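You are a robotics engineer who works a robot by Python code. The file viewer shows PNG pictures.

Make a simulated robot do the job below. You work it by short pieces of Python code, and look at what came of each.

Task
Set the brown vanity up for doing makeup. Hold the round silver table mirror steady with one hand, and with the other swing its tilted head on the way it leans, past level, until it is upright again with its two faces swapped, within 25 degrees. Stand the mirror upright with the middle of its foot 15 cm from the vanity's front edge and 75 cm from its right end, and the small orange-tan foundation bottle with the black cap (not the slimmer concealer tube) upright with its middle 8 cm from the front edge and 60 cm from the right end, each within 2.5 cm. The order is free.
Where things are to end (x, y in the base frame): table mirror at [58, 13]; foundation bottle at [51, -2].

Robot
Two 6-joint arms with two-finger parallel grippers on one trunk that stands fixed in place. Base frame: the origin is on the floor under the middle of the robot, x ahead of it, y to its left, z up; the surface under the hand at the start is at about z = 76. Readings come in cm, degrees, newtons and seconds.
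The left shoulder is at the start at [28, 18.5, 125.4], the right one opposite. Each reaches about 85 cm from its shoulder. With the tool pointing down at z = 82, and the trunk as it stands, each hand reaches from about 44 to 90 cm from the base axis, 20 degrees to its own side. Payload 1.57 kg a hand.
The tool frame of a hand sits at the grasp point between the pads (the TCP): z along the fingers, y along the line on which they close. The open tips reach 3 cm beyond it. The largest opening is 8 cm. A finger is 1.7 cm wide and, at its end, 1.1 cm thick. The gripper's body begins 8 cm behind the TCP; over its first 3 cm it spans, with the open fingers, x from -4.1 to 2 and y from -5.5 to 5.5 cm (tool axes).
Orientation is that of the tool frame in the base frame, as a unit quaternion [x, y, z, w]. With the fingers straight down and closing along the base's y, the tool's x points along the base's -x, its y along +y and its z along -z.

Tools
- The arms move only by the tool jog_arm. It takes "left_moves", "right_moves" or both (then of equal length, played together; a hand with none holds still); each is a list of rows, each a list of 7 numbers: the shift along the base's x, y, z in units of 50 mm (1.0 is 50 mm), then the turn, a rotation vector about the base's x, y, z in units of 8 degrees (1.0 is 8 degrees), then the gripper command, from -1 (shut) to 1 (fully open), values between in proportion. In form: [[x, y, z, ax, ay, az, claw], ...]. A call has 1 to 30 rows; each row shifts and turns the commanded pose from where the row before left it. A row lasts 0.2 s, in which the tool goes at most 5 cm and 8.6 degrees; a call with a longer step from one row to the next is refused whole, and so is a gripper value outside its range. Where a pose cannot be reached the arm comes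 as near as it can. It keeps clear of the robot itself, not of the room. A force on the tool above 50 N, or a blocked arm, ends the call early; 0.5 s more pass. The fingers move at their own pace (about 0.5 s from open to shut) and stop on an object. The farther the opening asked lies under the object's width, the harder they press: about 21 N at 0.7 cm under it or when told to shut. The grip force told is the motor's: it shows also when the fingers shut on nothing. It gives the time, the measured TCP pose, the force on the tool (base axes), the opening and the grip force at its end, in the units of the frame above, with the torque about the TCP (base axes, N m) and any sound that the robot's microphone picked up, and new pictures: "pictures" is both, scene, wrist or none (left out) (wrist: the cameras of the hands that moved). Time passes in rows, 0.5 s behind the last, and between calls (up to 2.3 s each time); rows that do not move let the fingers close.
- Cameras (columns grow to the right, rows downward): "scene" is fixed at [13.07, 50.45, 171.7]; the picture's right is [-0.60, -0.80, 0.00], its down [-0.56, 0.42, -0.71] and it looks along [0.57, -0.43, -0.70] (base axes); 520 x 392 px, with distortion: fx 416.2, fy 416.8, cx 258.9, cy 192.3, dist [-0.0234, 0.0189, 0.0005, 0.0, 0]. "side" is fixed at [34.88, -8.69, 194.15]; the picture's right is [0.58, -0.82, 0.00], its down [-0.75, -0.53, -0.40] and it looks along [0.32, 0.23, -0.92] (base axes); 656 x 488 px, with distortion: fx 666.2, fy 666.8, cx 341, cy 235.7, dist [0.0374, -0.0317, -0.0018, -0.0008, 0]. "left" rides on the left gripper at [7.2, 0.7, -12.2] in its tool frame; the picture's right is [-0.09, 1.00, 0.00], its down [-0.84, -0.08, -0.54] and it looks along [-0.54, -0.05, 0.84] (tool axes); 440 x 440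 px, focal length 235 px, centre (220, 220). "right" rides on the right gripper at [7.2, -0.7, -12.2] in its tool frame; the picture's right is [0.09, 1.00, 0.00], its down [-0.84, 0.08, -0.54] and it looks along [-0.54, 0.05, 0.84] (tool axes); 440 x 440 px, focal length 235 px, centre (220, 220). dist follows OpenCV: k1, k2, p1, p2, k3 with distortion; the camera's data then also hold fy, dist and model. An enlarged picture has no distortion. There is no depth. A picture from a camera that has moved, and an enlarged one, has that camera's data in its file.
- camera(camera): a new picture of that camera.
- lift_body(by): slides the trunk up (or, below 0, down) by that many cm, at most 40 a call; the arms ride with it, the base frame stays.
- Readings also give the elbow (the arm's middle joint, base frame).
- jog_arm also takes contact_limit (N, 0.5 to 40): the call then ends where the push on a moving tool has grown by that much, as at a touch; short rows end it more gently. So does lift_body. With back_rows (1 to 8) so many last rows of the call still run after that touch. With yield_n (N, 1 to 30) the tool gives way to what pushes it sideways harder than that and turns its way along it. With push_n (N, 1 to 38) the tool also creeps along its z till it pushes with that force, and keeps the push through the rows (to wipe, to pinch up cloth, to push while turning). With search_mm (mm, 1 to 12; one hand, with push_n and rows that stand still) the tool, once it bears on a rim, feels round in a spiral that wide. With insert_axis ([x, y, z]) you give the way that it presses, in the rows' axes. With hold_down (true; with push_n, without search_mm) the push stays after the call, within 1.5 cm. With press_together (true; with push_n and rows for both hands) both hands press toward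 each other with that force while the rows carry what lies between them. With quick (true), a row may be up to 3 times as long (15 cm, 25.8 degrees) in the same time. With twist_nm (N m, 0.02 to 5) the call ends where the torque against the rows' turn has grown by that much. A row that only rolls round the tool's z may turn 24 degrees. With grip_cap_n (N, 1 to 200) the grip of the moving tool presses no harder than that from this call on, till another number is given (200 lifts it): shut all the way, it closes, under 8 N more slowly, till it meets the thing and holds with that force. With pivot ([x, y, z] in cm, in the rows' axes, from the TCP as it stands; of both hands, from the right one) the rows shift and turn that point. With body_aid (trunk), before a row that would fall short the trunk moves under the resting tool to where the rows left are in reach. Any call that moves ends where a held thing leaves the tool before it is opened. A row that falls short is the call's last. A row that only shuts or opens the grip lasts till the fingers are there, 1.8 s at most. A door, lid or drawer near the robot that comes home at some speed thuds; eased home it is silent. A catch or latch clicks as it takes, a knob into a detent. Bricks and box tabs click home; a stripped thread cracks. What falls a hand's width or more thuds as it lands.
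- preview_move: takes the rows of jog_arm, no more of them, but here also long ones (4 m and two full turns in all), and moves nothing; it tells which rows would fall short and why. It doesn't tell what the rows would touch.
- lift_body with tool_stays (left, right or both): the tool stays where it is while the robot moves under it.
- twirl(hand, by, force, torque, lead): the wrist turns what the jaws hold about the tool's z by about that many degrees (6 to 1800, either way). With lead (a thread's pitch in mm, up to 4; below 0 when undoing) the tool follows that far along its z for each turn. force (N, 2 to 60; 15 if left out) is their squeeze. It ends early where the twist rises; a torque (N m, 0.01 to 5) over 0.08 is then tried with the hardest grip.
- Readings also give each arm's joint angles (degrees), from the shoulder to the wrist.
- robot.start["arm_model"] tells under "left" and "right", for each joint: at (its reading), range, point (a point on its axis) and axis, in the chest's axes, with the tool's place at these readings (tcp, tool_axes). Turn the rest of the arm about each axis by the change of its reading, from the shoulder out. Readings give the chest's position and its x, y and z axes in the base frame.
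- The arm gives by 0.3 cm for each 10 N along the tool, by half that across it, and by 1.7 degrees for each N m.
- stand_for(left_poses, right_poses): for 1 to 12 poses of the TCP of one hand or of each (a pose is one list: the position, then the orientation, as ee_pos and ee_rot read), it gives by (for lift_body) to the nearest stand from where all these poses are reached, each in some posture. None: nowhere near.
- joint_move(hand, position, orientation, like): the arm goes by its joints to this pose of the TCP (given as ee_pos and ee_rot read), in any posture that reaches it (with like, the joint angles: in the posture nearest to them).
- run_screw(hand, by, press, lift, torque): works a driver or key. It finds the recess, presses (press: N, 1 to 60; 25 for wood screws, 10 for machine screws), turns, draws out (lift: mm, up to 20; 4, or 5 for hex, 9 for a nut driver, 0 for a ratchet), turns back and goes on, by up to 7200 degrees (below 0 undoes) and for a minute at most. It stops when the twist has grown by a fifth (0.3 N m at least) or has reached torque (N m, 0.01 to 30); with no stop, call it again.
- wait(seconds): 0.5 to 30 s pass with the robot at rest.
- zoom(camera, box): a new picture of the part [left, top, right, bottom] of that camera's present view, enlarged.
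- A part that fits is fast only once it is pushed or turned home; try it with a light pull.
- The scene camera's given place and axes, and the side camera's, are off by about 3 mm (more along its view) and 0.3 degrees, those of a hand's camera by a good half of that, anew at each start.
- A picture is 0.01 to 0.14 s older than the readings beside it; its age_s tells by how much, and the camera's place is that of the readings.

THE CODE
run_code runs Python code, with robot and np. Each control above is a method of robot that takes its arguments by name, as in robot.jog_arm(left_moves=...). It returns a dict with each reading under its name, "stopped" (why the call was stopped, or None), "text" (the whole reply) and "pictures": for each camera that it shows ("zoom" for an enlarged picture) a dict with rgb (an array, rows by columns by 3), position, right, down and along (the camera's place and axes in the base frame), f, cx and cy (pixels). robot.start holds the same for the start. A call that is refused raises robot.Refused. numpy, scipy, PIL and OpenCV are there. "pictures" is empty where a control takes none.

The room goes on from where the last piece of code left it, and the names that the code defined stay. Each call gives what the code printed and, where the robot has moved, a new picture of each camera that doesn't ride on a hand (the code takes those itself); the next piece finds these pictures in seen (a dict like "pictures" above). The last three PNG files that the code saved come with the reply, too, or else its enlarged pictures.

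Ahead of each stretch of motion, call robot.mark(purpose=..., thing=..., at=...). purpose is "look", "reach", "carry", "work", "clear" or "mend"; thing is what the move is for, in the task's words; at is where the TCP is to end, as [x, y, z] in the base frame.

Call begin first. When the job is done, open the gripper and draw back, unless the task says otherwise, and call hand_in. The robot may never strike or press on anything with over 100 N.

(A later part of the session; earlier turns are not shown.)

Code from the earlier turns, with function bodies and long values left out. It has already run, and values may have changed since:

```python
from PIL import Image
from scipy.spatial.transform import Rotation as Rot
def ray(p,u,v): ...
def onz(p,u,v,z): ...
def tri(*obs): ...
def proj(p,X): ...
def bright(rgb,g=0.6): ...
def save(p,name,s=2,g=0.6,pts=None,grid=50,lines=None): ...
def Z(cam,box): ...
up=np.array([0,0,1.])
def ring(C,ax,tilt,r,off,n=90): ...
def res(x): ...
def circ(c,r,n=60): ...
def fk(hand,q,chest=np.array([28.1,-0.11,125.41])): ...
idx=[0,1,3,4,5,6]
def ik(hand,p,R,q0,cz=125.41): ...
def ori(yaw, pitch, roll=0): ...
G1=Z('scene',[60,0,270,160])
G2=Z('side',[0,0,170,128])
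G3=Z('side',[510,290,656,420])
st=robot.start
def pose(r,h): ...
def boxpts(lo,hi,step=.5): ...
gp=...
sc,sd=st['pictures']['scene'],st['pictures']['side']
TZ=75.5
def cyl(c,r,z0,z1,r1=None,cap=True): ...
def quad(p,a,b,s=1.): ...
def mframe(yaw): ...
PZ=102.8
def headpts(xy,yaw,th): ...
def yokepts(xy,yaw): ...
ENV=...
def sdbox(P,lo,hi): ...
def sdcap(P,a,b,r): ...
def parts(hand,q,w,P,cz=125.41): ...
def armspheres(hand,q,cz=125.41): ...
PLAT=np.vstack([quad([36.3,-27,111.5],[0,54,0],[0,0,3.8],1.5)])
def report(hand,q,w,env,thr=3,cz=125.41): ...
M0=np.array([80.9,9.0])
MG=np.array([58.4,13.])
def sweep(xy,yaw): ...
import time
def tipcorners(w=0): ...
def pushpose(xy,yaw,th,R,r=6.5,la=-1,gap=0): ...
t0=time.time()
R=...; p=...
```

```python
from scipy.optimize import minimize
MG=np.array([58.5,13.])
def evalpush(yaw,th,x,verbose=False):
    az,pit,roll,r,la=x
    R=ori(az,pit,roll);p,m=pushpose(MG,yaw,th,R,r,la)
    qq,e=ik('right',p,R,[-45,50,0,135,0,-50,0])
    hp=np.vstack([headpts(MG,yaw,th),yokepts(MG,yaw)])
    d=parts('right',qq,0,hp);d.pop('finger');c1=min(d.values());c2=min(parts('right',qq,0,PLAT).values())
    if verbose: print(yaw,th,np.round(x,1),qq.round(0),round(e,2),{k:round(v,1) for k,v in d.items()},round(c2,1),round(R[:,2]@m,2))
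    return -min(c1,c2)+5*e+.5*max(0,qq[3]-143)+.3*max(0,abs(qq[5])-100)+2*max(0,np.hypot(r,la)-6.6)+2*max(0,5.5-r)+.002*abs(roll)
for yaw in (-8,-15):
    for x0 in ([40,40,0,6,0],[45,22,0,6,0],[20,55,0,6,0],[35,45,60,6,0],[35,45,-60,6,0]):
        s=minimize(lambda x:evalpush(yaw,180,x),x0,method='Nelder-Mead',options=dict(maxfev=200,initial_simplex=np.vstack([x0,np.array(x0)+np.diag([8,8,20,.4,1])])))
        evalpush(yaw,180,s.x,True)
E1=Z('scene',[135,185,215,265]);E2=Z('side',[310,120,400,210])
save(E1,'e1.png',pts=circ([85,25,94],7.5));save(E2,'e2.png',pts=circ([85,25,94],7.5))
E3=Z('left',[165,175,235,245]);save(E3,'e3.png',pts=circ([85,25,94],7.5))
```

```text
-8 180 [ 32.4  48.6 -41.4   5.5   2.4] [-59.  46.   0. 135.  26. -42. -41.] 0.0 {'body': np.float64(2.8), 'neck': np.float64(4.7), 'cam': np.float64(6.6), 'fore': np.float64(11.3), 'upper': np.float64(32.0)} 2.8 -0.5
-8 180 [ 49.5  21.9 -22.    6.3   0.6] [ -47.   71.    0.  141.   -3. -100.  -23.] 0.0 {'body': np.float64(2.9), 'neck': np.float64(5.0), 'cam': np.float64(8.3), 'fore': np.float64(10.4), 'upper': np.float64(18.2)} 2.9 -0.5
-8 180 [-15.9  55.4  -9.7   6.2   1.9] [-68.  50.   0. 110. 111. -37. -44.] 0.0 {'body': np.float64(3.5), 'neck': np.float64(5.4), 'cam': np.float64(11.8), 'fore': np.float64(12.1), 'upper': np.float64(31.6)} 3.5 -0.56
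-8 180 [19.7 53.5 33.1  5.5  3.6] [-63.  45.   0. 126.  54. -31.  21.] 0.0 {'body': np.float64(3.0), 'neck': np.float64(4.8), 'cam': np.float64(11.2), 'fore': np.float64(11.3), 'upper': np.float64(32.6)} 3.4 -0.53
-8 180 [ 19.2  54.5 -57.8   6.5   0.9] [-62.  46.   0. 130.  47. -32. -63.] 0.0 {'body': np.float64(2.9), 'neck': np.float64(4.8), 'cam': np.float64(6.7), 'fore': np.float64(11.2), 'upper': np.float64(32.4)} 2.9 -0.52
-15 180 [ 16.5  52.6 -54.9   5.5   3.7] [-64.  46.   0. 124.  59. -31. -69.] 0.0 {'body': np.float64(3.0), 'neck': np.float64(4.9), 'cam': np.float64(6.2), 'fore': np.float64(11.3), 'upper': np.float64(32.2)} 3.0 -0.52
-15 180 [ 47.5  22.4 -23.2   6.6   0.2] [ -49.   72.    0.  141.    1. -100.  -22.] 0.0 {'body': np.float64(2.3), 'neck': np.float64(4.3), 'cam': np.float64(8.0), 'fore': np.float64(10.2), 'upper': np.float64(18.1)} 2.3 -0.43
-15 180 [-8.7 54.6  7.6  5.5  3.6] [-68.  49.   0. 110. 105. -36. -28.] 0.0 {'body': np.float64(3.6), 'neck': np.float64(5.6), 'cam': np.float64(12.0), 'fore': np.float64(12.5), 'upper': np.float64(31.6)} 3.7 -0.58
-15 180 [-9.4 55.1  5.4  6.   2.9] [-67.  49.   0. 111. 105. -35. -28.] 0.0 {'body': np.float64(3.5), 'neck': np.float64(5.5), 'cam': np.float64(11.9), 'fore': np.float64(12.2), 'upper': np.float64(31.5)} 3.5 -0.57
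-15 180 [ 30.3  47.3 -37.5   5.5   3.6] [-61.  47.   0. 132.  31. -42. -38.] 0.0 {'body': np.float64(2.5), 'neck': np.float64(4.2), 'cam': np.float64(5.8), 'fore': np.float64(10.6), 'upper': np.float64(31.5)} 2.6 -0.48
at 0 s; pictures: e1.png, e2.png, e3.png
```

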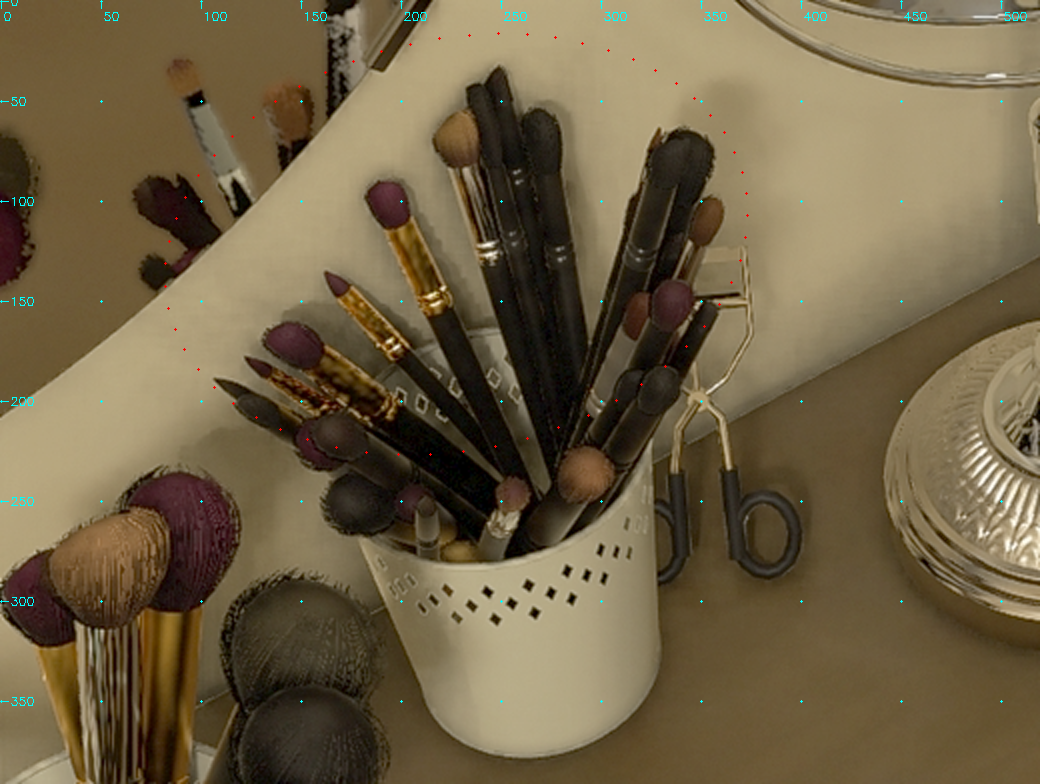

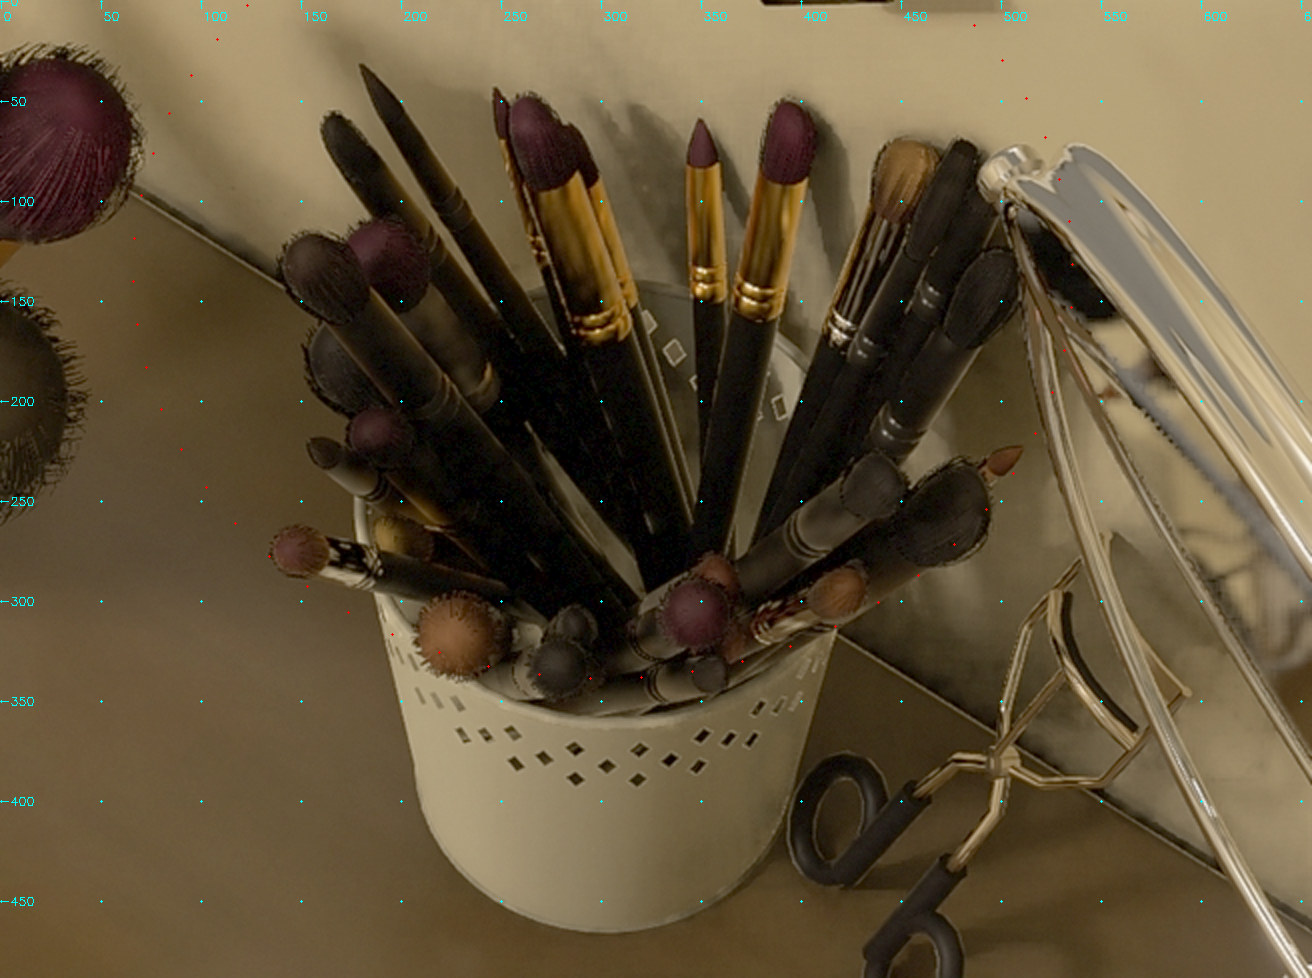

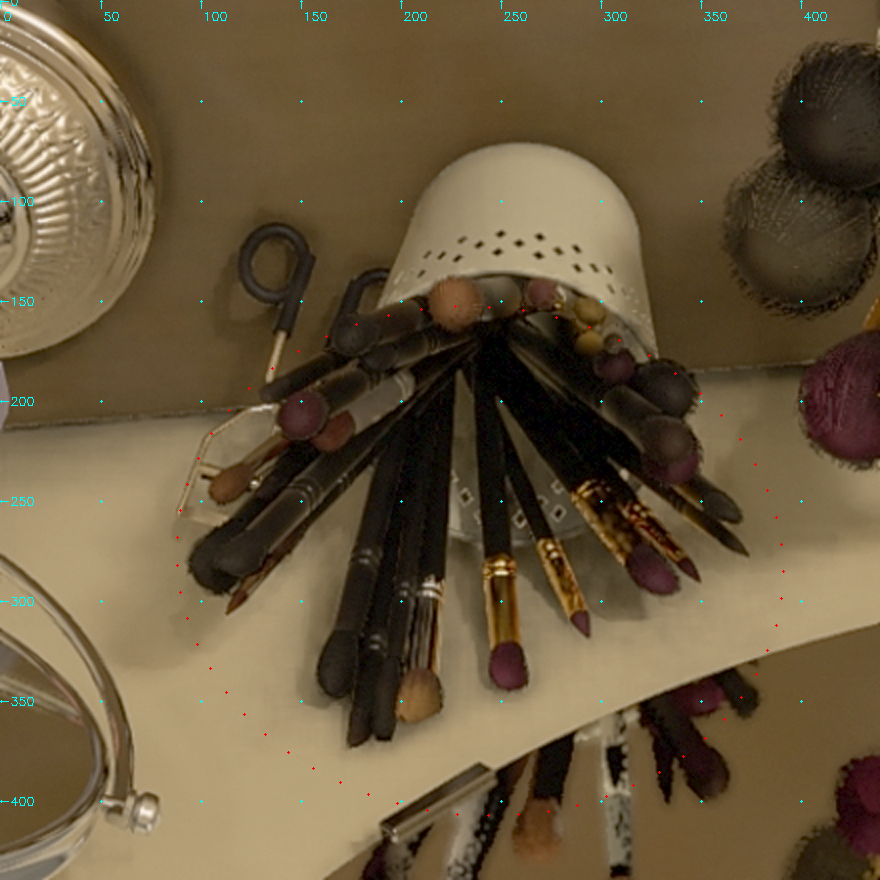

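```python
for n,a,b,c in [('tan',(293,235),(227,316),(227,150)),('purple',(336,150),(347,306),(150,207)),('pink',(256,245),(147,274),(270,146)),('blk',(354,155),(355,337),(134,195))]:
    print(n,tri((E1,*a),(E2,*b),(E3,*c)))
from scipy.interpolate import PchipInterpolator
from scipy.spatial.transform import Slerp
def torows(p0,R0,path,grip):
    rows=[];grip=np.broadcast_to(grip,len(path))
    for (p,R),g in zip(path,grip):
        d=(p-p0);r=np.degrees(Rot.from_matrix(R@R0.T).as_rotvec())
        assert np.linalg.norm(d)<=4.99 and np.linalg.norm(r)<=8.5,(len(rows),d,r)
        rows.append([*map(float,d/5),*map(float,r/8),float(g)]);p0,R0=p,R
    return rows
def claw(w): return w/4-1
def ease(n,k=.25):
    t=np.linspace(0,1,400);v=np.minimum(1,np.minimum(t,1-t)/k+.08);s=np.cumsum(v);s=(s-s[0])/(s[-1]-s[0])
    return np.interp(np.arange(1,n+1)/n,t,s)
def spline(W,n,k=.25,wr=.55):
    # W rows: x y z az pitch roll
    W=np.array(W,float);d=[max(np.linalg.norm(b[:3]-a[:3]),wr*np.degrees(Rot.from_matrix(ori(*b[3:])@ori(*a[3:]).T).magnitude())) for a,b in zip(W,W[1:])]
    s=np.r_[0,np.cumsum(d)];f=PchipInterpolator(s,W)
    return [(w[:3],ori(*w[3:])) for w in f(ease(n,k)*s[-1])]
def check(hand,path,q,w,env,thr=3,cz=125.41):
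    w=np.broadcast_to(w,len(path))
    for i,(p,R) in enumerate(path):
        q,e=ik(hand,p,R,q,cz);print(i,p.round(1),q[idx].round(0),'' if e<.05 else f'ERR {e:.2f}',report(hand,q,w[i],env,thr,cz))
    return q
LAZ,LP=-46,22
RG=ori(LAZ,LP);PG=np.array([*M0,86.])-1.0*RG[:,2];PRE=PG-8*RG[:,2]
q0=np.array(st['left_joint angles']);qpre,e=ik('left',PRE,RG,[20,80,0,100,-60,-70,0]);print(qpre,e)
env0={**ENV,'head':headpts(M0,-25.2,14),'yoke':yokepts(M0,-25.2),'plat':PLAT}
p0,R0_=pose(st,'left')
path=[]
for s in ease(27,.2):
    q=q0+(qpre-q0)*s;p,R,_=fk('left',q);path.append((p+(p0-fk('left',q0)[0])*(1-s),R))
check('left',path,q0,6,env0,4)
rows=torows(p0,R0_,path,claw(5.5))
print(robot.preview_move(left_moves=rows)['text'])
```

```text
tan (array([80.29, 24.67, 88.66]), [0.026527900921277287, 0.1971286635315154, 0.1750798153973677])
purple (array([81.59, 20.84, 91.61]), [0.0306408759923719, 0.14614264250287462, 0.17393742784573799])
pink (array([79.27, 27.09, 90.58]), [0.01078885682611422, 0.14663598167924494, 0.15646414579749288])
blk (array([81.01, 20.11, 91.24]), [0.04814628977096521, 0.11977460343826649, 0.15780203923197916])
[ 19.66  80.9    0.   103.06 -64.27 -69.68  -3.86] 1.7909563534135926e-12
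0 [ 53.7  33.8 142.9] [ 31.  -4.  87.  -1.  96. -30.]  
1 [ 54.8  34.8 142.1] [ 30.  -3.  88.  -2.  94. -30.]  
2 [ 56.3  36.2 140.8] [ 30.  -1.  88.  -3.  89. -29.]  
3 [ 58.4  38.1 139. ] [ 30.   2.  88.  -5.  84. -29.]  
4 [ 60.9  40.2 136.8] [ 29.   6.  89.  -8.  77. -27.]  
5 [ 63.5  42.3 134.3] [ 29.   9.  90. -11.  70. -26.]  
6 [ 66.1  44.2 131.8] [ 28.  13.  91. -14.  62. -25.]  
7 [ 68.6  45.7 129.1] [ 28.  17.  91. -16.  55. -24.]  
8 [ 71.1  46.8 126.5] [ 27.  21.  92. -19.  47. -23.]  
9 [ 73.5  47.4 123.7] [ 27.  25.  93. -22.  40. -21.]  
10 [ 75.8  47.7 120.8] [ 26.  29.  93. -25.  32. -20.]  
11 [ 77.9  47.4 117.9] [ 26.  32.  94. -28.  25. -19.]  
12 [ 79.9  46.7 114.9] [ 25.  36.  95. -31.  17. -18.]  
13 [ 81.6  45.5 111.9] [ 25.  40.  96. -33.  10. -17.]  
14 [ 83.   43.9 108.8] [ 24.  44.  96. -35.   2. -17.]  
15 [ 84.   41.8 105.8] [ 24.  48.  97. -40.  -5. -13.]  
16 [ 84.6  39.3 102.9] [ 23.  51.  98. -43. -12. -13.]  
17 [ 84.8  36.5 100.1] [ 23.  55.  98. -45. -20. -12.]  finger-cup1:2.2 finger-cup2:3.7
18 [84.6 33.4 97.5] [ 22.  59.  99. -48. -27. -11.]  finger-cup1:-0.2 finger-cup2:1.9
19 [83.8 30.1 95.2] [ 22.  63. 100. -51. -35.  -9.]  finger-cup1:-0.1 finger-cup2:2.4
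20 [82.7 26.7 93.2] [ 21.  67. 101. -54. -42.  -8.]  finger-cup1:-0.5 body-cup1:3.9 finger-cup2:2.2 cam-cup2:1.3
21 [81.1 23.4 91.6] [ 21.  71. 101. -57. -50.  -7.]  finger-cup1:-0.6 body-cup1:2.6 finger-cup2:2.6 body-cup2:3.4 neck-cup2:3.8 cam-cup2:0.2
22 [79.3 20.4 90.5] [ 21.  74. 102. -59. -56.  -6.]  finger-cup1:-0.6 body-cup1:1.8 finger-cup2:3.5 body-cup2:3.0 neck-cup2:3.9 cam-cup2:2.6
23 [77.7 18.1 89.9] [ 20.  77. 102. -61. -62.  -5.]  finger-cup1:-0.7 body-cup1:2.2
24 [76.4 16.5 89.6] [ 20.  79. 103. -63. -66.  -4.]  finger-cup1:0.7 body-cup1:3.1
25 [75.5 15.5 89.4] [ 20.  80. 103. -64. -68.  -4.]  finger-cup1:2.0 body-cup1:3.8
26 [75.1 15.  89.4] [ 20.  81. 103. -64. -70.  -4.]  finger-cup1:2.7
every row is in reach
at 0 s; pictures: scene, side
```

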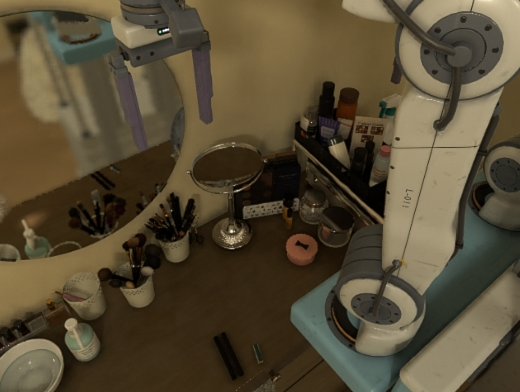

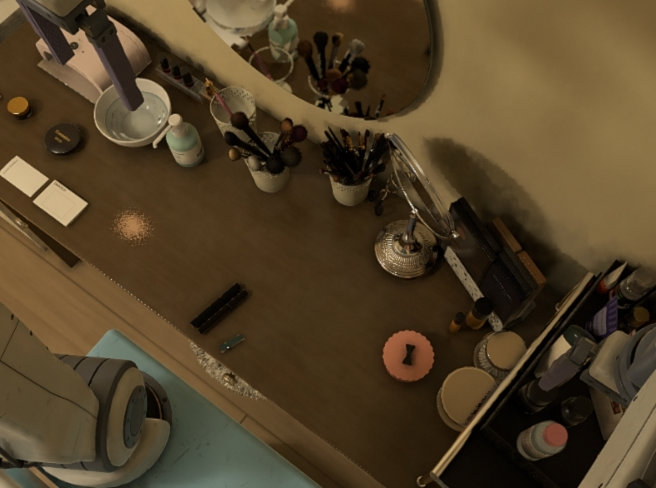

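```python
def plane_az(hand,p): return np.degrees(np.arctan2(p[1]-(18.39 if hand=='left' else -18.61),p[0]-28.09))
W=[[*p0,30.5,90,30.5],[59,29.5,124,plane_az('left',[59,29.5]),70,22],[64.5,25,106,plane_az('left',[64.5,25])-6,48,12],[69.5,20.7,94,-34,29,2],[*PRE,LAZ,LP,0]]
path=spline(W,22,.2)
check('left',path,q0,5.5,env0,4)
rows=torows(p0,R0_,path,np.linspace(1,claw(5),22))
print(robot.preview_move(left_moves=rows)['text'])
```

```text
0 [ 53.4  33.2 142.6] [ 30.  -5.  89.  -0.  95. -30.]  
1 [ 53.9  32.9 141.1] [ 29.  -6.  93.  -0.  91. -29.]  
2 [ 54.6  32.5 138.7] [ 28.  -8. 100.  -0.  84. -28.]  
3 [ 55.5  31.9 135.5] [ 26.  -9. 107.  -0.  74. -27.]  
4 [ 56.6  31.2 131.9] [ 24. -10. 116.  -0.  63. -25.]  
5 [ 57.7  30.4 128.3] [ 22. -10. 123.  -0.  51. -23.]  
6 [ 58.8  29.7 124.7] [ 20.  -8. 130.  -0.  39. -22.]  
7 [ 59.9  28.8 121.1] [ 18.  -5. 137.   0.  25. -21.]  
8 [ 61.   28.  117.3] [ 17.  -0. 143.   4.   9. -24.]  
9 [ 62.1  27.  113.5] [ 15.   8. 147. -14.  -6.  -5.] ERR 0.36 
10 [ 63.2  26.1 109.9] [ 14.  17. 147. -10. -18.  -9.] ERR 1.44 
11 [ 64.2  25.2 106.7] [ 15.  27. 147. -12. -31.  -9.] ERR 1.89 
12 [ 65.2  24.4 104.1] [ 16.  37. 147. -16. -46. -11.] ERR 1.65 
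13 [ 66.   23.8 101.7] [ 19.  46. 147. -22. -60. -14.] ERR 0.58 
14 [66.7 23.1 99.5] [ 23.  53. 144. -31. -66. -18.]  
15 [67.6 22.4 97.4] [ 26.  59. 138. -42. -68. -18.]  
16 [68.6 21.5 95.4] [ 28.  65. 131. -51. -68. -17.]  
17 [70.  20.3 93.4] [ 28.  70. 123. -58. -68. -14.]  finger-cup1:3.5
18 [71.8 18.4 91.7] [ 25.  75. 115. -61. -69. -10.]  finger-cup1:3.1
19 [73.5 16.7 90.5] [ 22.  78. 109. -63. -69.  -7.]  finger-cup1:3.0
20 [74.6 15.5 89.7] [ 20.  80. 105. -64. -70.  -5.]  finger-cup1:2.9
21 [75.1 15.  89.4] [ 20.  81. 103. -64. -70.  -4.]  finger-cup1:2.9
left hand would fall short: row 10, 11, 12, 13, 14, 15, 16, 17, 18, 19, 20 (row 10: joint 3 at its end (1 is at the shoulder); short by 1.9 cm and 2.0 degrees; another posture of the arm reaches the last pose; with body_aid the robot looks for a place from which the rows are in reach)
at 0 s; pictures: scene, side
```

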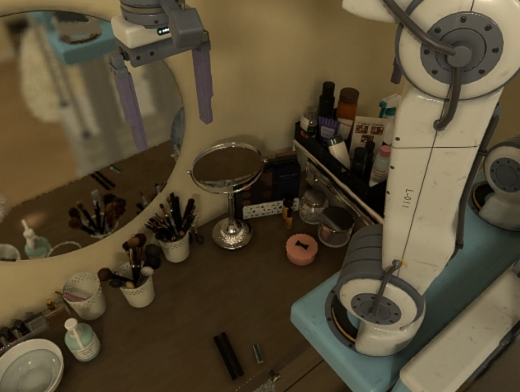

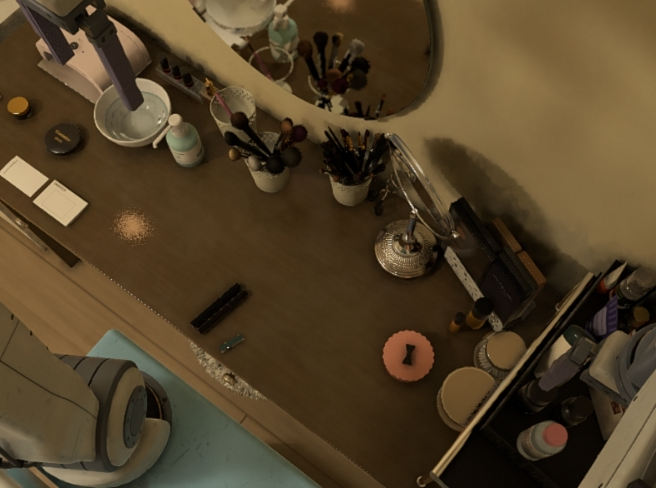

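```python
W=[[*p0,30.5,90,30.5],[61,29.5,123,plane_az('left',[61,29.5]),79,20],[66.5,25,104,plane_az('left',[66.5,25])-2,60,12],[70.5,20,93.5,-28,36,3],[*PRE,LAZ,LP,0]]
path=spline(W,22,.2)
check('left',path,q0,5.5,env0,4)
rows=torows(p0,R0_,path,np.linspace(1,claw(5),22))
print(robot.preview_move(left_moves=rows)['text'])
```

```text
0 [ 53.5  33.2 142.6] [ 30.  -5.  89.  -0.  96. -30.]  
1 [ 54.2  32.9 141. ] [ 29.  -5.  92.  -0.  92. -29.]  
2 [ 55.2  32.5 138.5] [ 27.  -5.  97.  -0.  86. -28.]  
3 [ 56.6  31.9 135.2] [ 25.  -5. 103.  -0.  78. -26.]  
4 [ 58.   31.2 131.4] [ 23.  -4. 110.  -0.  69. -24.]  
5 [ 59.4  30.4 127.6] [ 21.  -2. 116.  -0.  58. -22.]  
6 [ 60.7  29.7 123.8] [ 19.   0. 121.  -0.  48. -20.]  
7 [ 62.   28.8 119.9] [ 17.   4. 127.   0.  36. -19.]  
8 [ 63.2  28.  115.7] [ 15.   9. 132.   0.  23. -17.]  
9 [ 64.3  27.  111.5] [ 13.  15. 136.   0.   8. -16.]  
10 [ 65.4  26.1 107.6] [ 12.  22. 139.  -3.  -6. -12.]  
11 [ 66.4  25.1 104.4] [ 11.  30. 140.  -4. -20. -11.]  
12 [ 67.2  24.2 101.8] [ 11.  37. 141.  -7. -32. -10.]  
13 [67.9 23.3 99.5] [ 12.  44. 141. -14. -43. -10.]  
14 [68.6 22.4 97.4] [ 15.  51. 139. -22. -52. -12.]  
15 [69.4 21.4 95.6] [ 18.  58. 135. -32. -59. -14.]  
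16 [70.3 20.3 93.8] [ 21.  64. 129. -42. -62. -14.]  finger-cup1:3.3
17 [71.5 18.9 92.2] [ 22.  70. 122. -50. -65. -13.]  finger-cup1:2.9
18 [72.9 17.4 91. ] [ 21.  74. 115. -56. -67. -10.]  finger-cup1:3.0
19 [74.  16.2 90.1] [ 21.  78. 109. -60. -68.  -7.]  finger-cup1:2.9
20 [74.8 15.4 89.6] [ 20.  80. 105. -63. -69.  -5.]  finger-cup1:2.9
21 [75.1 15.  89.4] [ 20.  81. 103. -64. -70.  -4.]  finger-cup1:2.9
Traceback (most recent call last):
  File "code14", line 5, in <module>
    rows=torows(p0,R0_,path,np.linspace(1,claw(5),22))
  File "code12", line 10, in torows
    assert np.linalg.norm(d)<=4.99 and np.linalg.norm(r)<=8.5,(len(rows),d,r)
           ^^^^^^^^^^^^^^^^^^^^^^^^^^^^^^^^^^^^^^^^^^^^^^^^^^
AssertionError: (15, array([ 0.75, -1.  , -1.87]), array([-2.51, -4.41, -7.  ]))
at 0 s; pictures: none, as the robot has not moved
```

```python
path=spline(W,25,.2)
rows=torows(p0,R0_,path,np.linspace(1,claw(5),25))
pv=robot.preview_move(left_moves=rows)['text'];print(pv)
if 'every row' in pv:
    robot.mark(purpose='reach',thing='table mirror',at=PG.tolist())
    r=robot.jog_arm(left_moves=rows,pictures='wrist');print(r['text'])
    H1=r['pictures']['left']
    stem=np.array([[*M0,z] for z in np.arange(76,93.1,1)])
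    save(H1,'h1.png',pts=np.vstack([stem,circ([*M0,76.3],6)]))
```

```text
every row is in reach
t: 5.5
left_ee_pos: [74.99, 15.02, 89.17]
left_ee_rot: [0.323, 0.765, -0.218, 0.513]
left_force: [0.5, 0.3, -0.4]
left_wrist_torque: [0.01, 0.01, 0.0]
left_grip_width: 5.12
left_finger_force: 0.0
left_joint angles: [19.4, 81.2, 0.0, 102.8, -64.0, -69.4, -3.8]
left_elbow: [59.21, 29.37, 127.16]
right_ee_pos: [56.76, -22.02, 131.3]
right_ee_rot: [0.001, 1.0, 0.0, 0.0]
right_force: [-1.1, -0.3, 0.4]
right_wrist_torque: [0.02, -0.01, 0.01]
right_grip_width: 7.97
right_finger_force: 0.0
right_joint angles: [7.0, -6.2, 0.0, 112.5, 0.0, 73.6, -6.9]
right_elbow: [27.98, -18.58, 158.48]
left joints allow a turn about the tool's z of: [160.0, -170.0]
trunk travel left (down, up): [-84.9, 14.1]
chest position: [28.1, -0.11, 125.41]
chest axes: [[1.0, 0.0, -0.0001], [0.0, 1.0, 0.0], [0.0001, 0.0, 1.0]]
at 6 s; pictures: scene, side, h1.png
```

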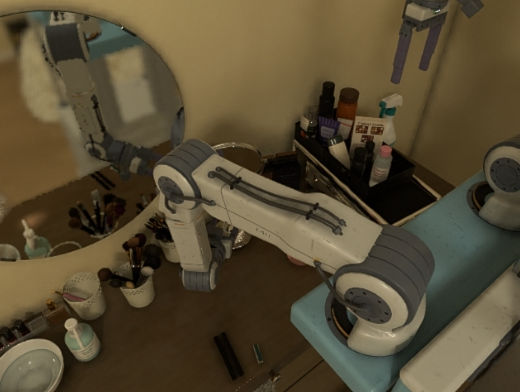

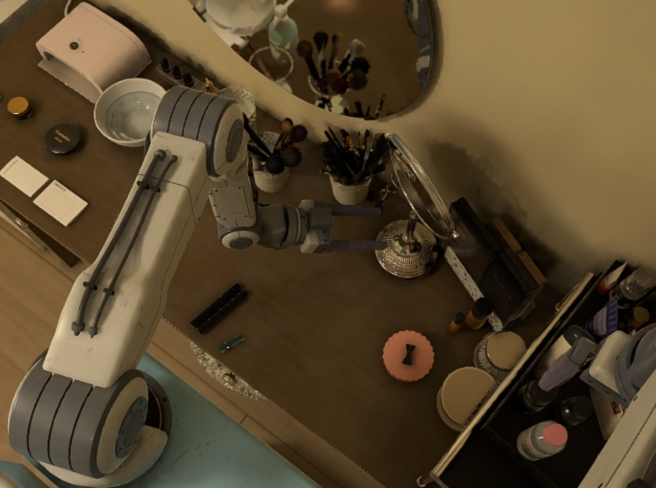

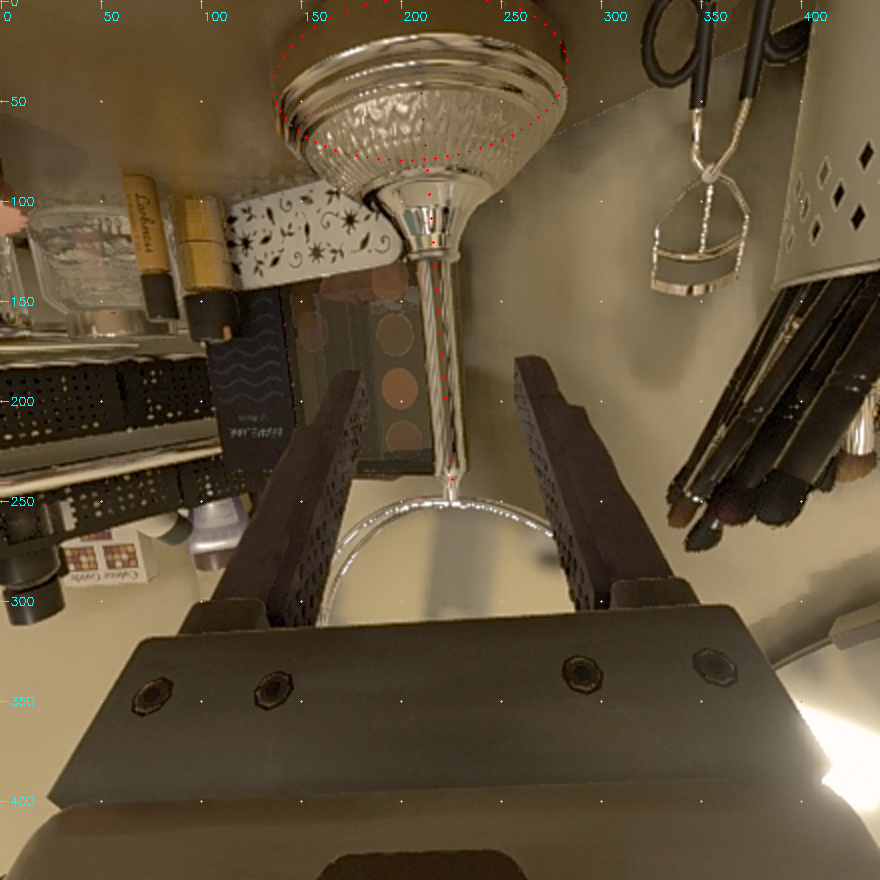

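```python
HB=Z('left',[45,80,145,180]);save(HB,'hb.png',pts=np.vstack([circ([76.7,-8.75,84.7],1.65),circ([76.7,-8.75,75.5],1.65),circ([73.15,-6.4,83.6],.83,20)]))
def line(p0,R0,p1,R1,n,k=.3):
    sl=Slerp([0,1],Rot.from_matrix([R0,R1]))
    return [(p0+(p1-p0)*s,sl(min(s,1)).as_matrix()) for s in ease(n,k)]
p,R=pose(r,'left');PG=np.array([*M0,86.])-0.8*RG[:,2]
path=line(p,R,PG,RG,6)+[(PG,RG)]*3
rows=torows(p,R,path,[claw(5)]*4+[claw(4.4),claw(3.8),claw(3.2),-1,-1])
r=robot.jog_arm(left_moves=rows,pictures='wrist');print(r['text'])
save(r['pictures']['left'],'h1.png',pts=stem)
```

```text
t: 8.2
left_ee_pos: [80.42, 9.44, 86.34]
left_ee_rot: [0.326, 0.763, -0.216, 0.515]
left_force: [-2.5, -1.2, 1.0]
left_mean force: [-0.91, -0.62, 0.42]
left_wrist_torque: [0.01, 0.04, -0.04]
left_grip_width: 1.43
left_finger_force: 20.8
left_joint angles: [8.9, 87.0, 0.0, 89.3, -56.3, -65.9, 3.0]
left_elbow: [60.57, 23.83, 123.43]
right_ee_pos: [56.76, -22.02, 131.3]
right_ee_rot: [0.001, 1.0, 0.0, 0.0]
right_force: [0.3, 0.9, -0.4]
right_mean force: [-0.02, -0.01, 0.19]
right_wrist_torque: [0.04, 0.01, 0.01]
right_grip_width: 7.97
right_finger_force: 0.0
right_joint angles: [7.0, -6.1, 0.0, 112.5, 0.0, 73.6, -6.9]
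right_elbow: [27.98, -18.58, 158.48]
left joints allow a turn about the tool's z of: [170.0, -170.0]
trunk travel left (down, up): [-84.9, 14.1]
chest position: [28.09, -0.12, 125.42]
chest axes: [[1.0, -0.0001, 0.0], [0.0001, 1.0, 0.0], [0.0, 0.0, 1.0]]
at 8 s; pictures: scene, side, hb.png, h1.png
```

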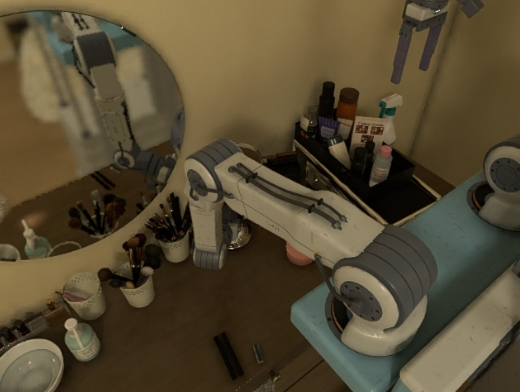

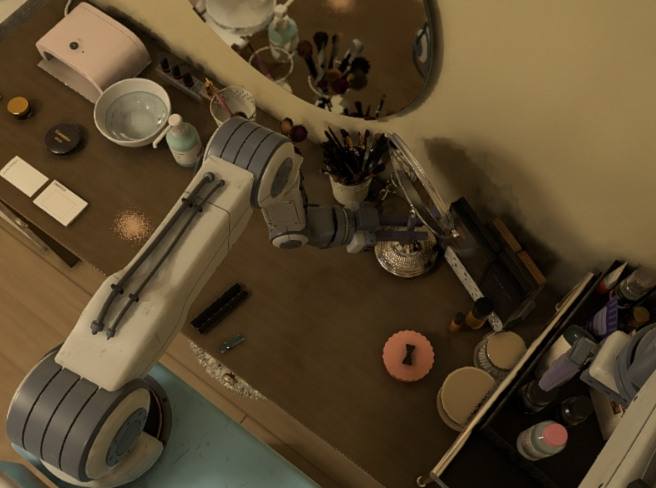

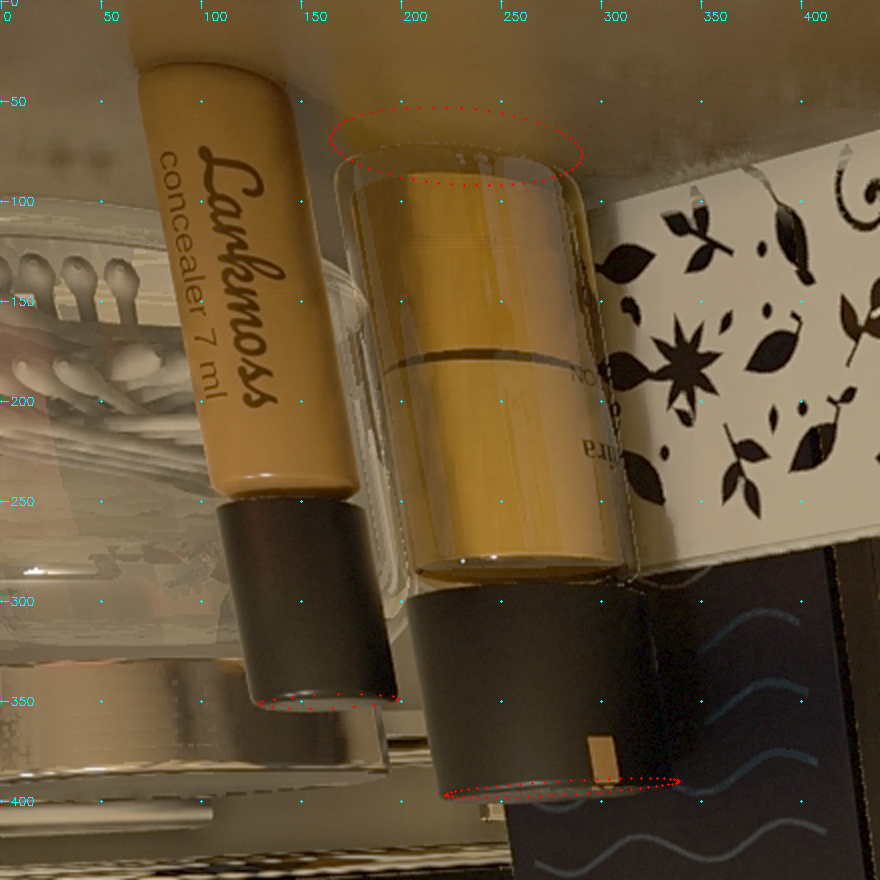

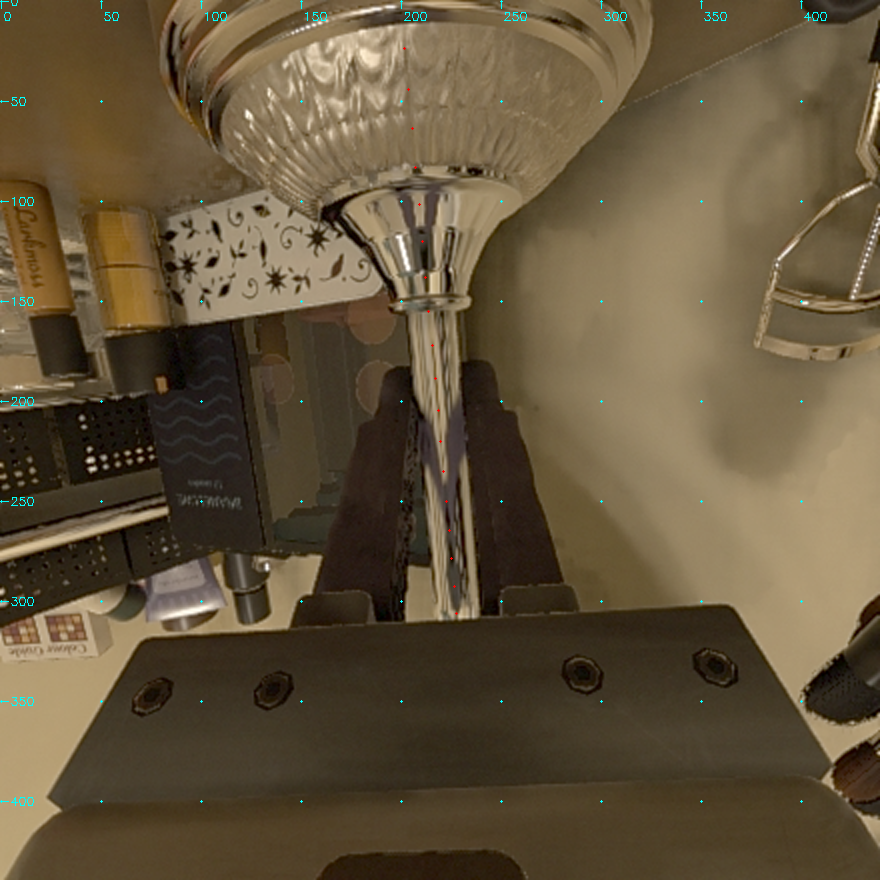

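```python
TZ=75.9
HG=r['pictures']['left'];pg,Rg=pose(r,'left')
offs=Rg.T@(np.array([80.95,9.0,86.])-pg);print(offs)
MG=np.array([58.4,13.0]);FAZ=-33
RF=ori(FAZ,LP);PF=np.array([*MG,86.])-RF@offs
W=[[*pg,LAZ,LP,0],[*(pg+[-1.2,.4,2.2]),LAZ,LP,0],[*((pg+PF)/2+[0,.4,3]),(LAZ+FAZ)/2,LP,0],[*(PF+[1.5,-.2,2.3]),FAZ,LP,0],[*(PF+[0,0,.9]),FAZ,LP,0]]
path=spline(W,16,.35)
check('left',path,np.array(r['left_joint angles']),1.4,{**ENV,'plat':PLAT},4)
rows=torows(pg,Rg,path,-1)
pv=robot.preview_move(left_moves=rows+[[0,0,-.25,0,0,0,-1]])['text'];print(pv)
if 'every row' in pv:
    robot.mark(purpose='carry',thing='table mirror',at=PF.tolist())
    r=robot.jog_arm(left_moves=rows,pictures='wrist');print(r['text'])
    Image.fromarray(bright(np.hstack([HG['rgb'],r['pictures']['left']['rgb']]))).resize((1760,880)).save('h.png')
```

```text
[0.06 0.07 0.76]
0 [80.3  9.5 86.7] [  9.  86.  91. -56. -66.   3.]  body-cup1:2.5 neck-cup1:3.6
1 [79.9  9.6 87.6] [  9.  85.  93. -56. -67.   2.]  body-cup1:2.6 neck-cup1:3.6
2 [79.3  9.8 88.5] [ 10.  83.  96. -56. -67.   1.]  body-cup1:2.9 neck-cup1:3.9
3 [78.3 10.1 88.8] [ 11.  82.  98. -56. -68.  -1.]  body-cup1:3.5
4 [76.6 10.5 89. ] [ 11.  82. 103. -55. -70.  -4.]  
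5 [74.3 10.9 89.2] [ 12.  81. 108. -53. -74.  -8.]  
6 [71.8 11.3 89.3] [ 13.  81. 114. -51. -77. -13.]  
7 [69.5 11.7 89.3] [ 15.  82. 118. -50. -81. -17.]  
8 [67.3 12.1 89.3] [ 16.  84. 122. -49. -84. -21.]  
9 [65.  12.4 89.2] [ 17.  86. 126. -48. -88. -25.]  
10 [62.7 12.7 89.1] [ 19.  88. 129. -48. -91. -29.]  
11 [60.8 12.9 88.9] [ 21.  90. 131. -49. -94. -32.]  
12 [59.5 13.1 88.7] [ 24.  92. 131. -51. -95. -35.]  upper-plat:3.7
13 [58.6 13.2 88.2] [ 25.  94. 131. -52. -95. -37.]  upper-plat:3.4
14 [58.  13.3 87.5] [ 27.  95. 130. -53. -94. -38.]  upper-plat:3.1
15 [57.8 13.3 87.2] [ 27.  96. 130. -54. -94. -39.]  upper-plat:2.9
every row is in reach
t: 11.9
left_ee_pos: [57.84, 13.46, 87.26]
left_ee_rot: [0.234, 0.793, -0.161, 0.539]
left_force: [-0.7, -0.8, -8.1]
left_wrist_torque: [-0.03, 0.05, -0.02]
left_grip_width: 1.43
left_finger_force: 21.0
left_joint angles: [27.4, 96.1, 0.0, 129.8, -54.2, -94.1, -38.6]
left_elbow: [56.4, 33.27, 118.66]
right_ee_pos: [56.79, -22.01, 131.29]
right_ee_rot: [0.001, 1.0, -0.001, -0.001]
right_force: [-0.4, -0.7, 0.5]
right_wrist_torque: [0.0, -0.04, 0.01]
right_grip_width: 7.97
right_finger_force: 0.1
right_joint angles: [7.0, -6.1, 0.0, 112.5, 0.0, 73.6, -6.9]
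right_elbow: [27.98, -18.58, 158.48]
left joints allow a turn about the tool's z of: [130.0, -210.0]
trunk travel left (down, up): [-84.9, 14.1]
chest position: [28.12, -0.1, 125.41]
chest axes: [[1.0, 0.0, -0.0003], [0.0, 1.0, 0.0], [0.0003, 0.0, 1.0]]
at 12 s; pictures: scene, side, h.png
```

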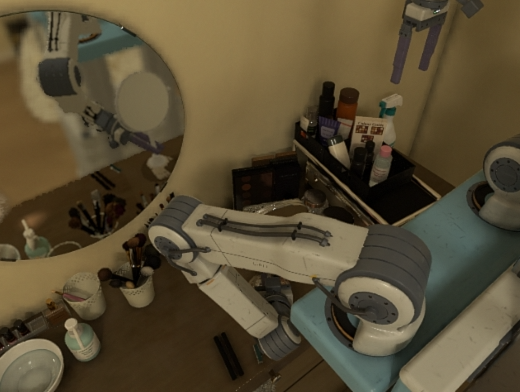

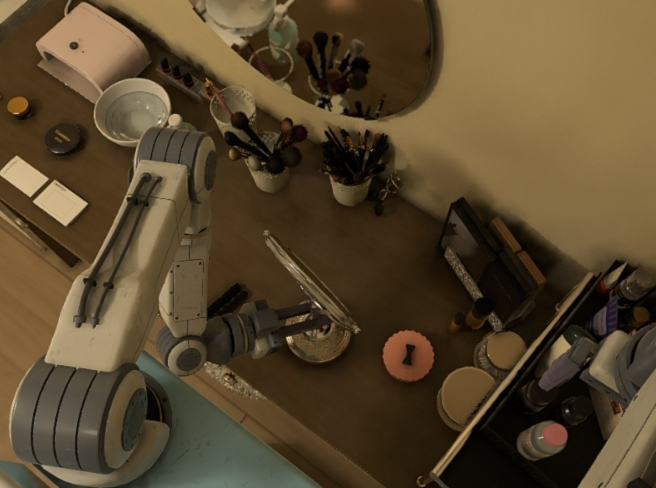

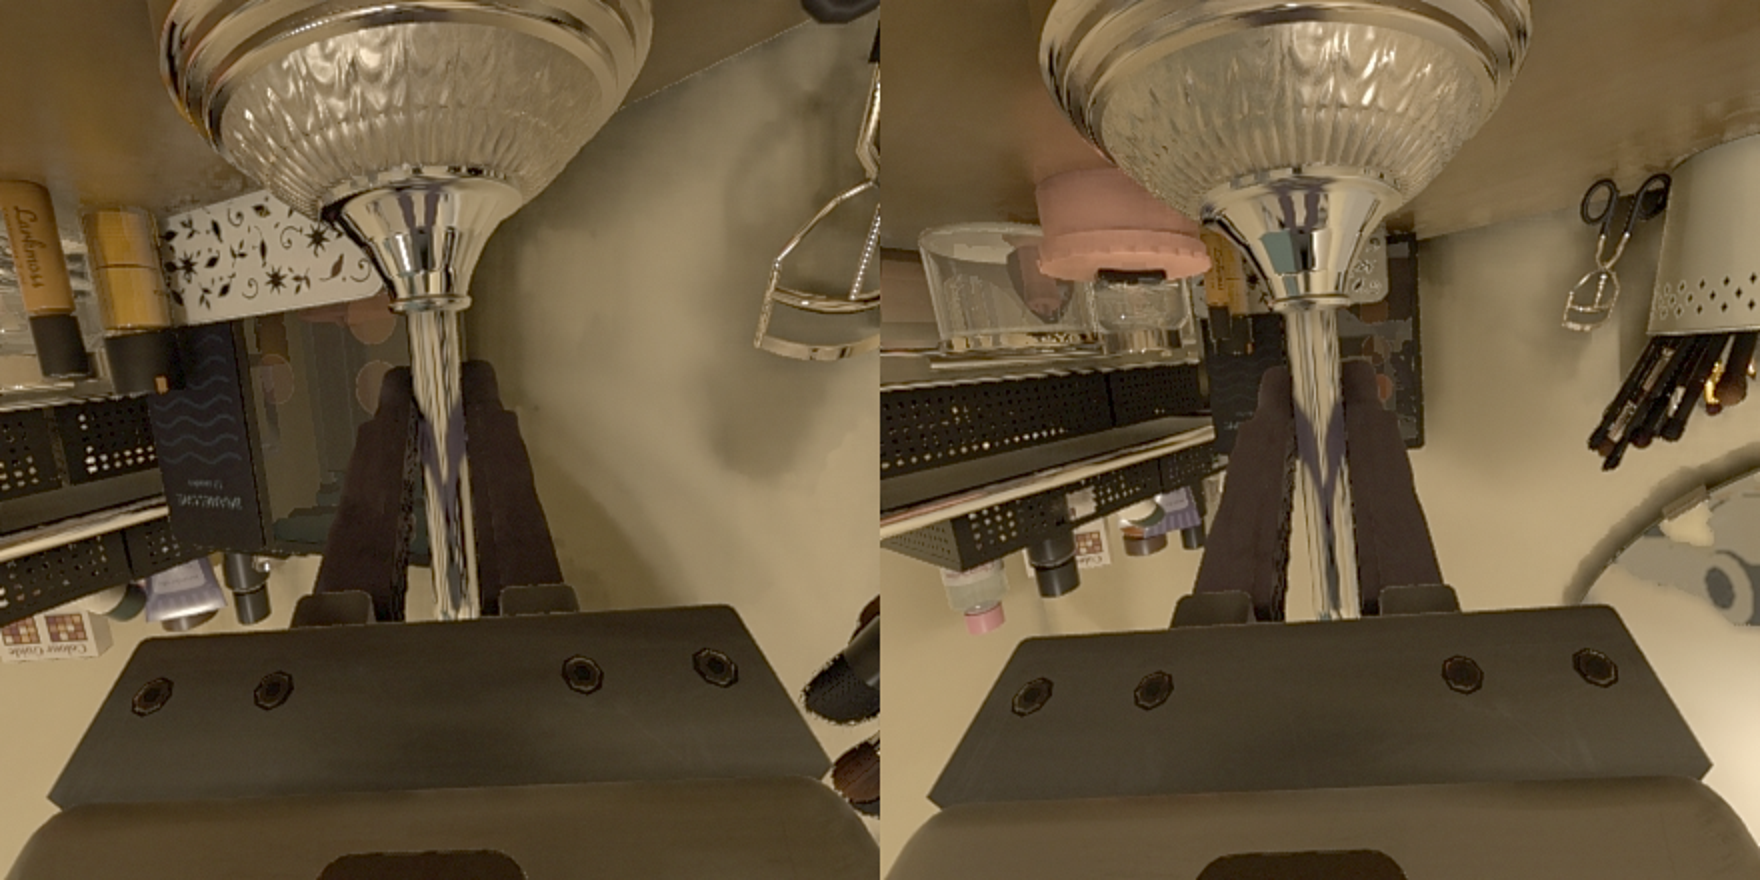

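```python
rows=[[-.004,-.008,-.07,0,0,0,-1],[0,-.008,-.06,0,0,0,-1],[0,0,-.04,0,0,0,-1],[0,0,-.025,0,0,0,-1],[0,0,-.02,0,0,0,-1]]
r=robot.jog_arm(left_moves=rows,contact_limit=9);print(r['text'])
F2=Z('side',[245,220,385,370]);F3=Z('right',[300,20,440,200]);F1=Z('scene',[220,180,340,320])
def mpts(xy,yaw,th):
    a,f=mframe(yaw);c=np.array([*xy,PZ])
    return np.vstack([ring(c,a,th,8.9,.6,60),ring(c,a,th,8.9,-.6,60),[c+9.96*a,c-9.96*a]])
for P,n in((F1,'f1'),(F2,'f2'),(F3,'f3')): save(P,n+'.png',pts=mpts(MG,-12.2,14))
```

```text
t: 13.2
left_ee_pos: [57.84, 13.36, 86.39]
left_ee_rot: [0.238, 0.793, -0.162, 0.538]
left_force: [0.5, -1.7, -0.2]
left_wrist_torque: [0.14, 0.01, 0.03]
left_grip_width: 1.43
left_finger_force: 21.5
left_joint angles: [27.0, 97.6, 0.0, 128.1, -53.9, -94.2, -38.4]
left_elbow: [56.57, 32.87, 117.63]
right_ee_pos: [56.78, -22.02, 131.29]
right_ee_rot: [0.001, 1.0, 0.0, 0.0]
right_force: [0.1, 0.8, 0.7]
right_wrist_torque: [0.04, -0.03, 0.02]
right_grip_width: 7.97
right_finger_force: 0.1
right_joint angles: [7.0, -6.1, 0.0, 112.5, 0.0, 73.5, -6.9]
right_elbow: [27.98, -18.58, 158.48]
left joints allow a turn about the tool's z of: [130.0, -210.0]
trunk travel left (down, up): [-84.9, 14.1]
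chest position: [28.11, -0.12, 125.42]
chest axes: [[1.0, -0.0001, -0.0002], [0.0001, 1.0, 0.0], [0.0002, 0.0, 1.0]]
at 13 s; pictures: scene, side, f1.png, f2.png, f3.png
```

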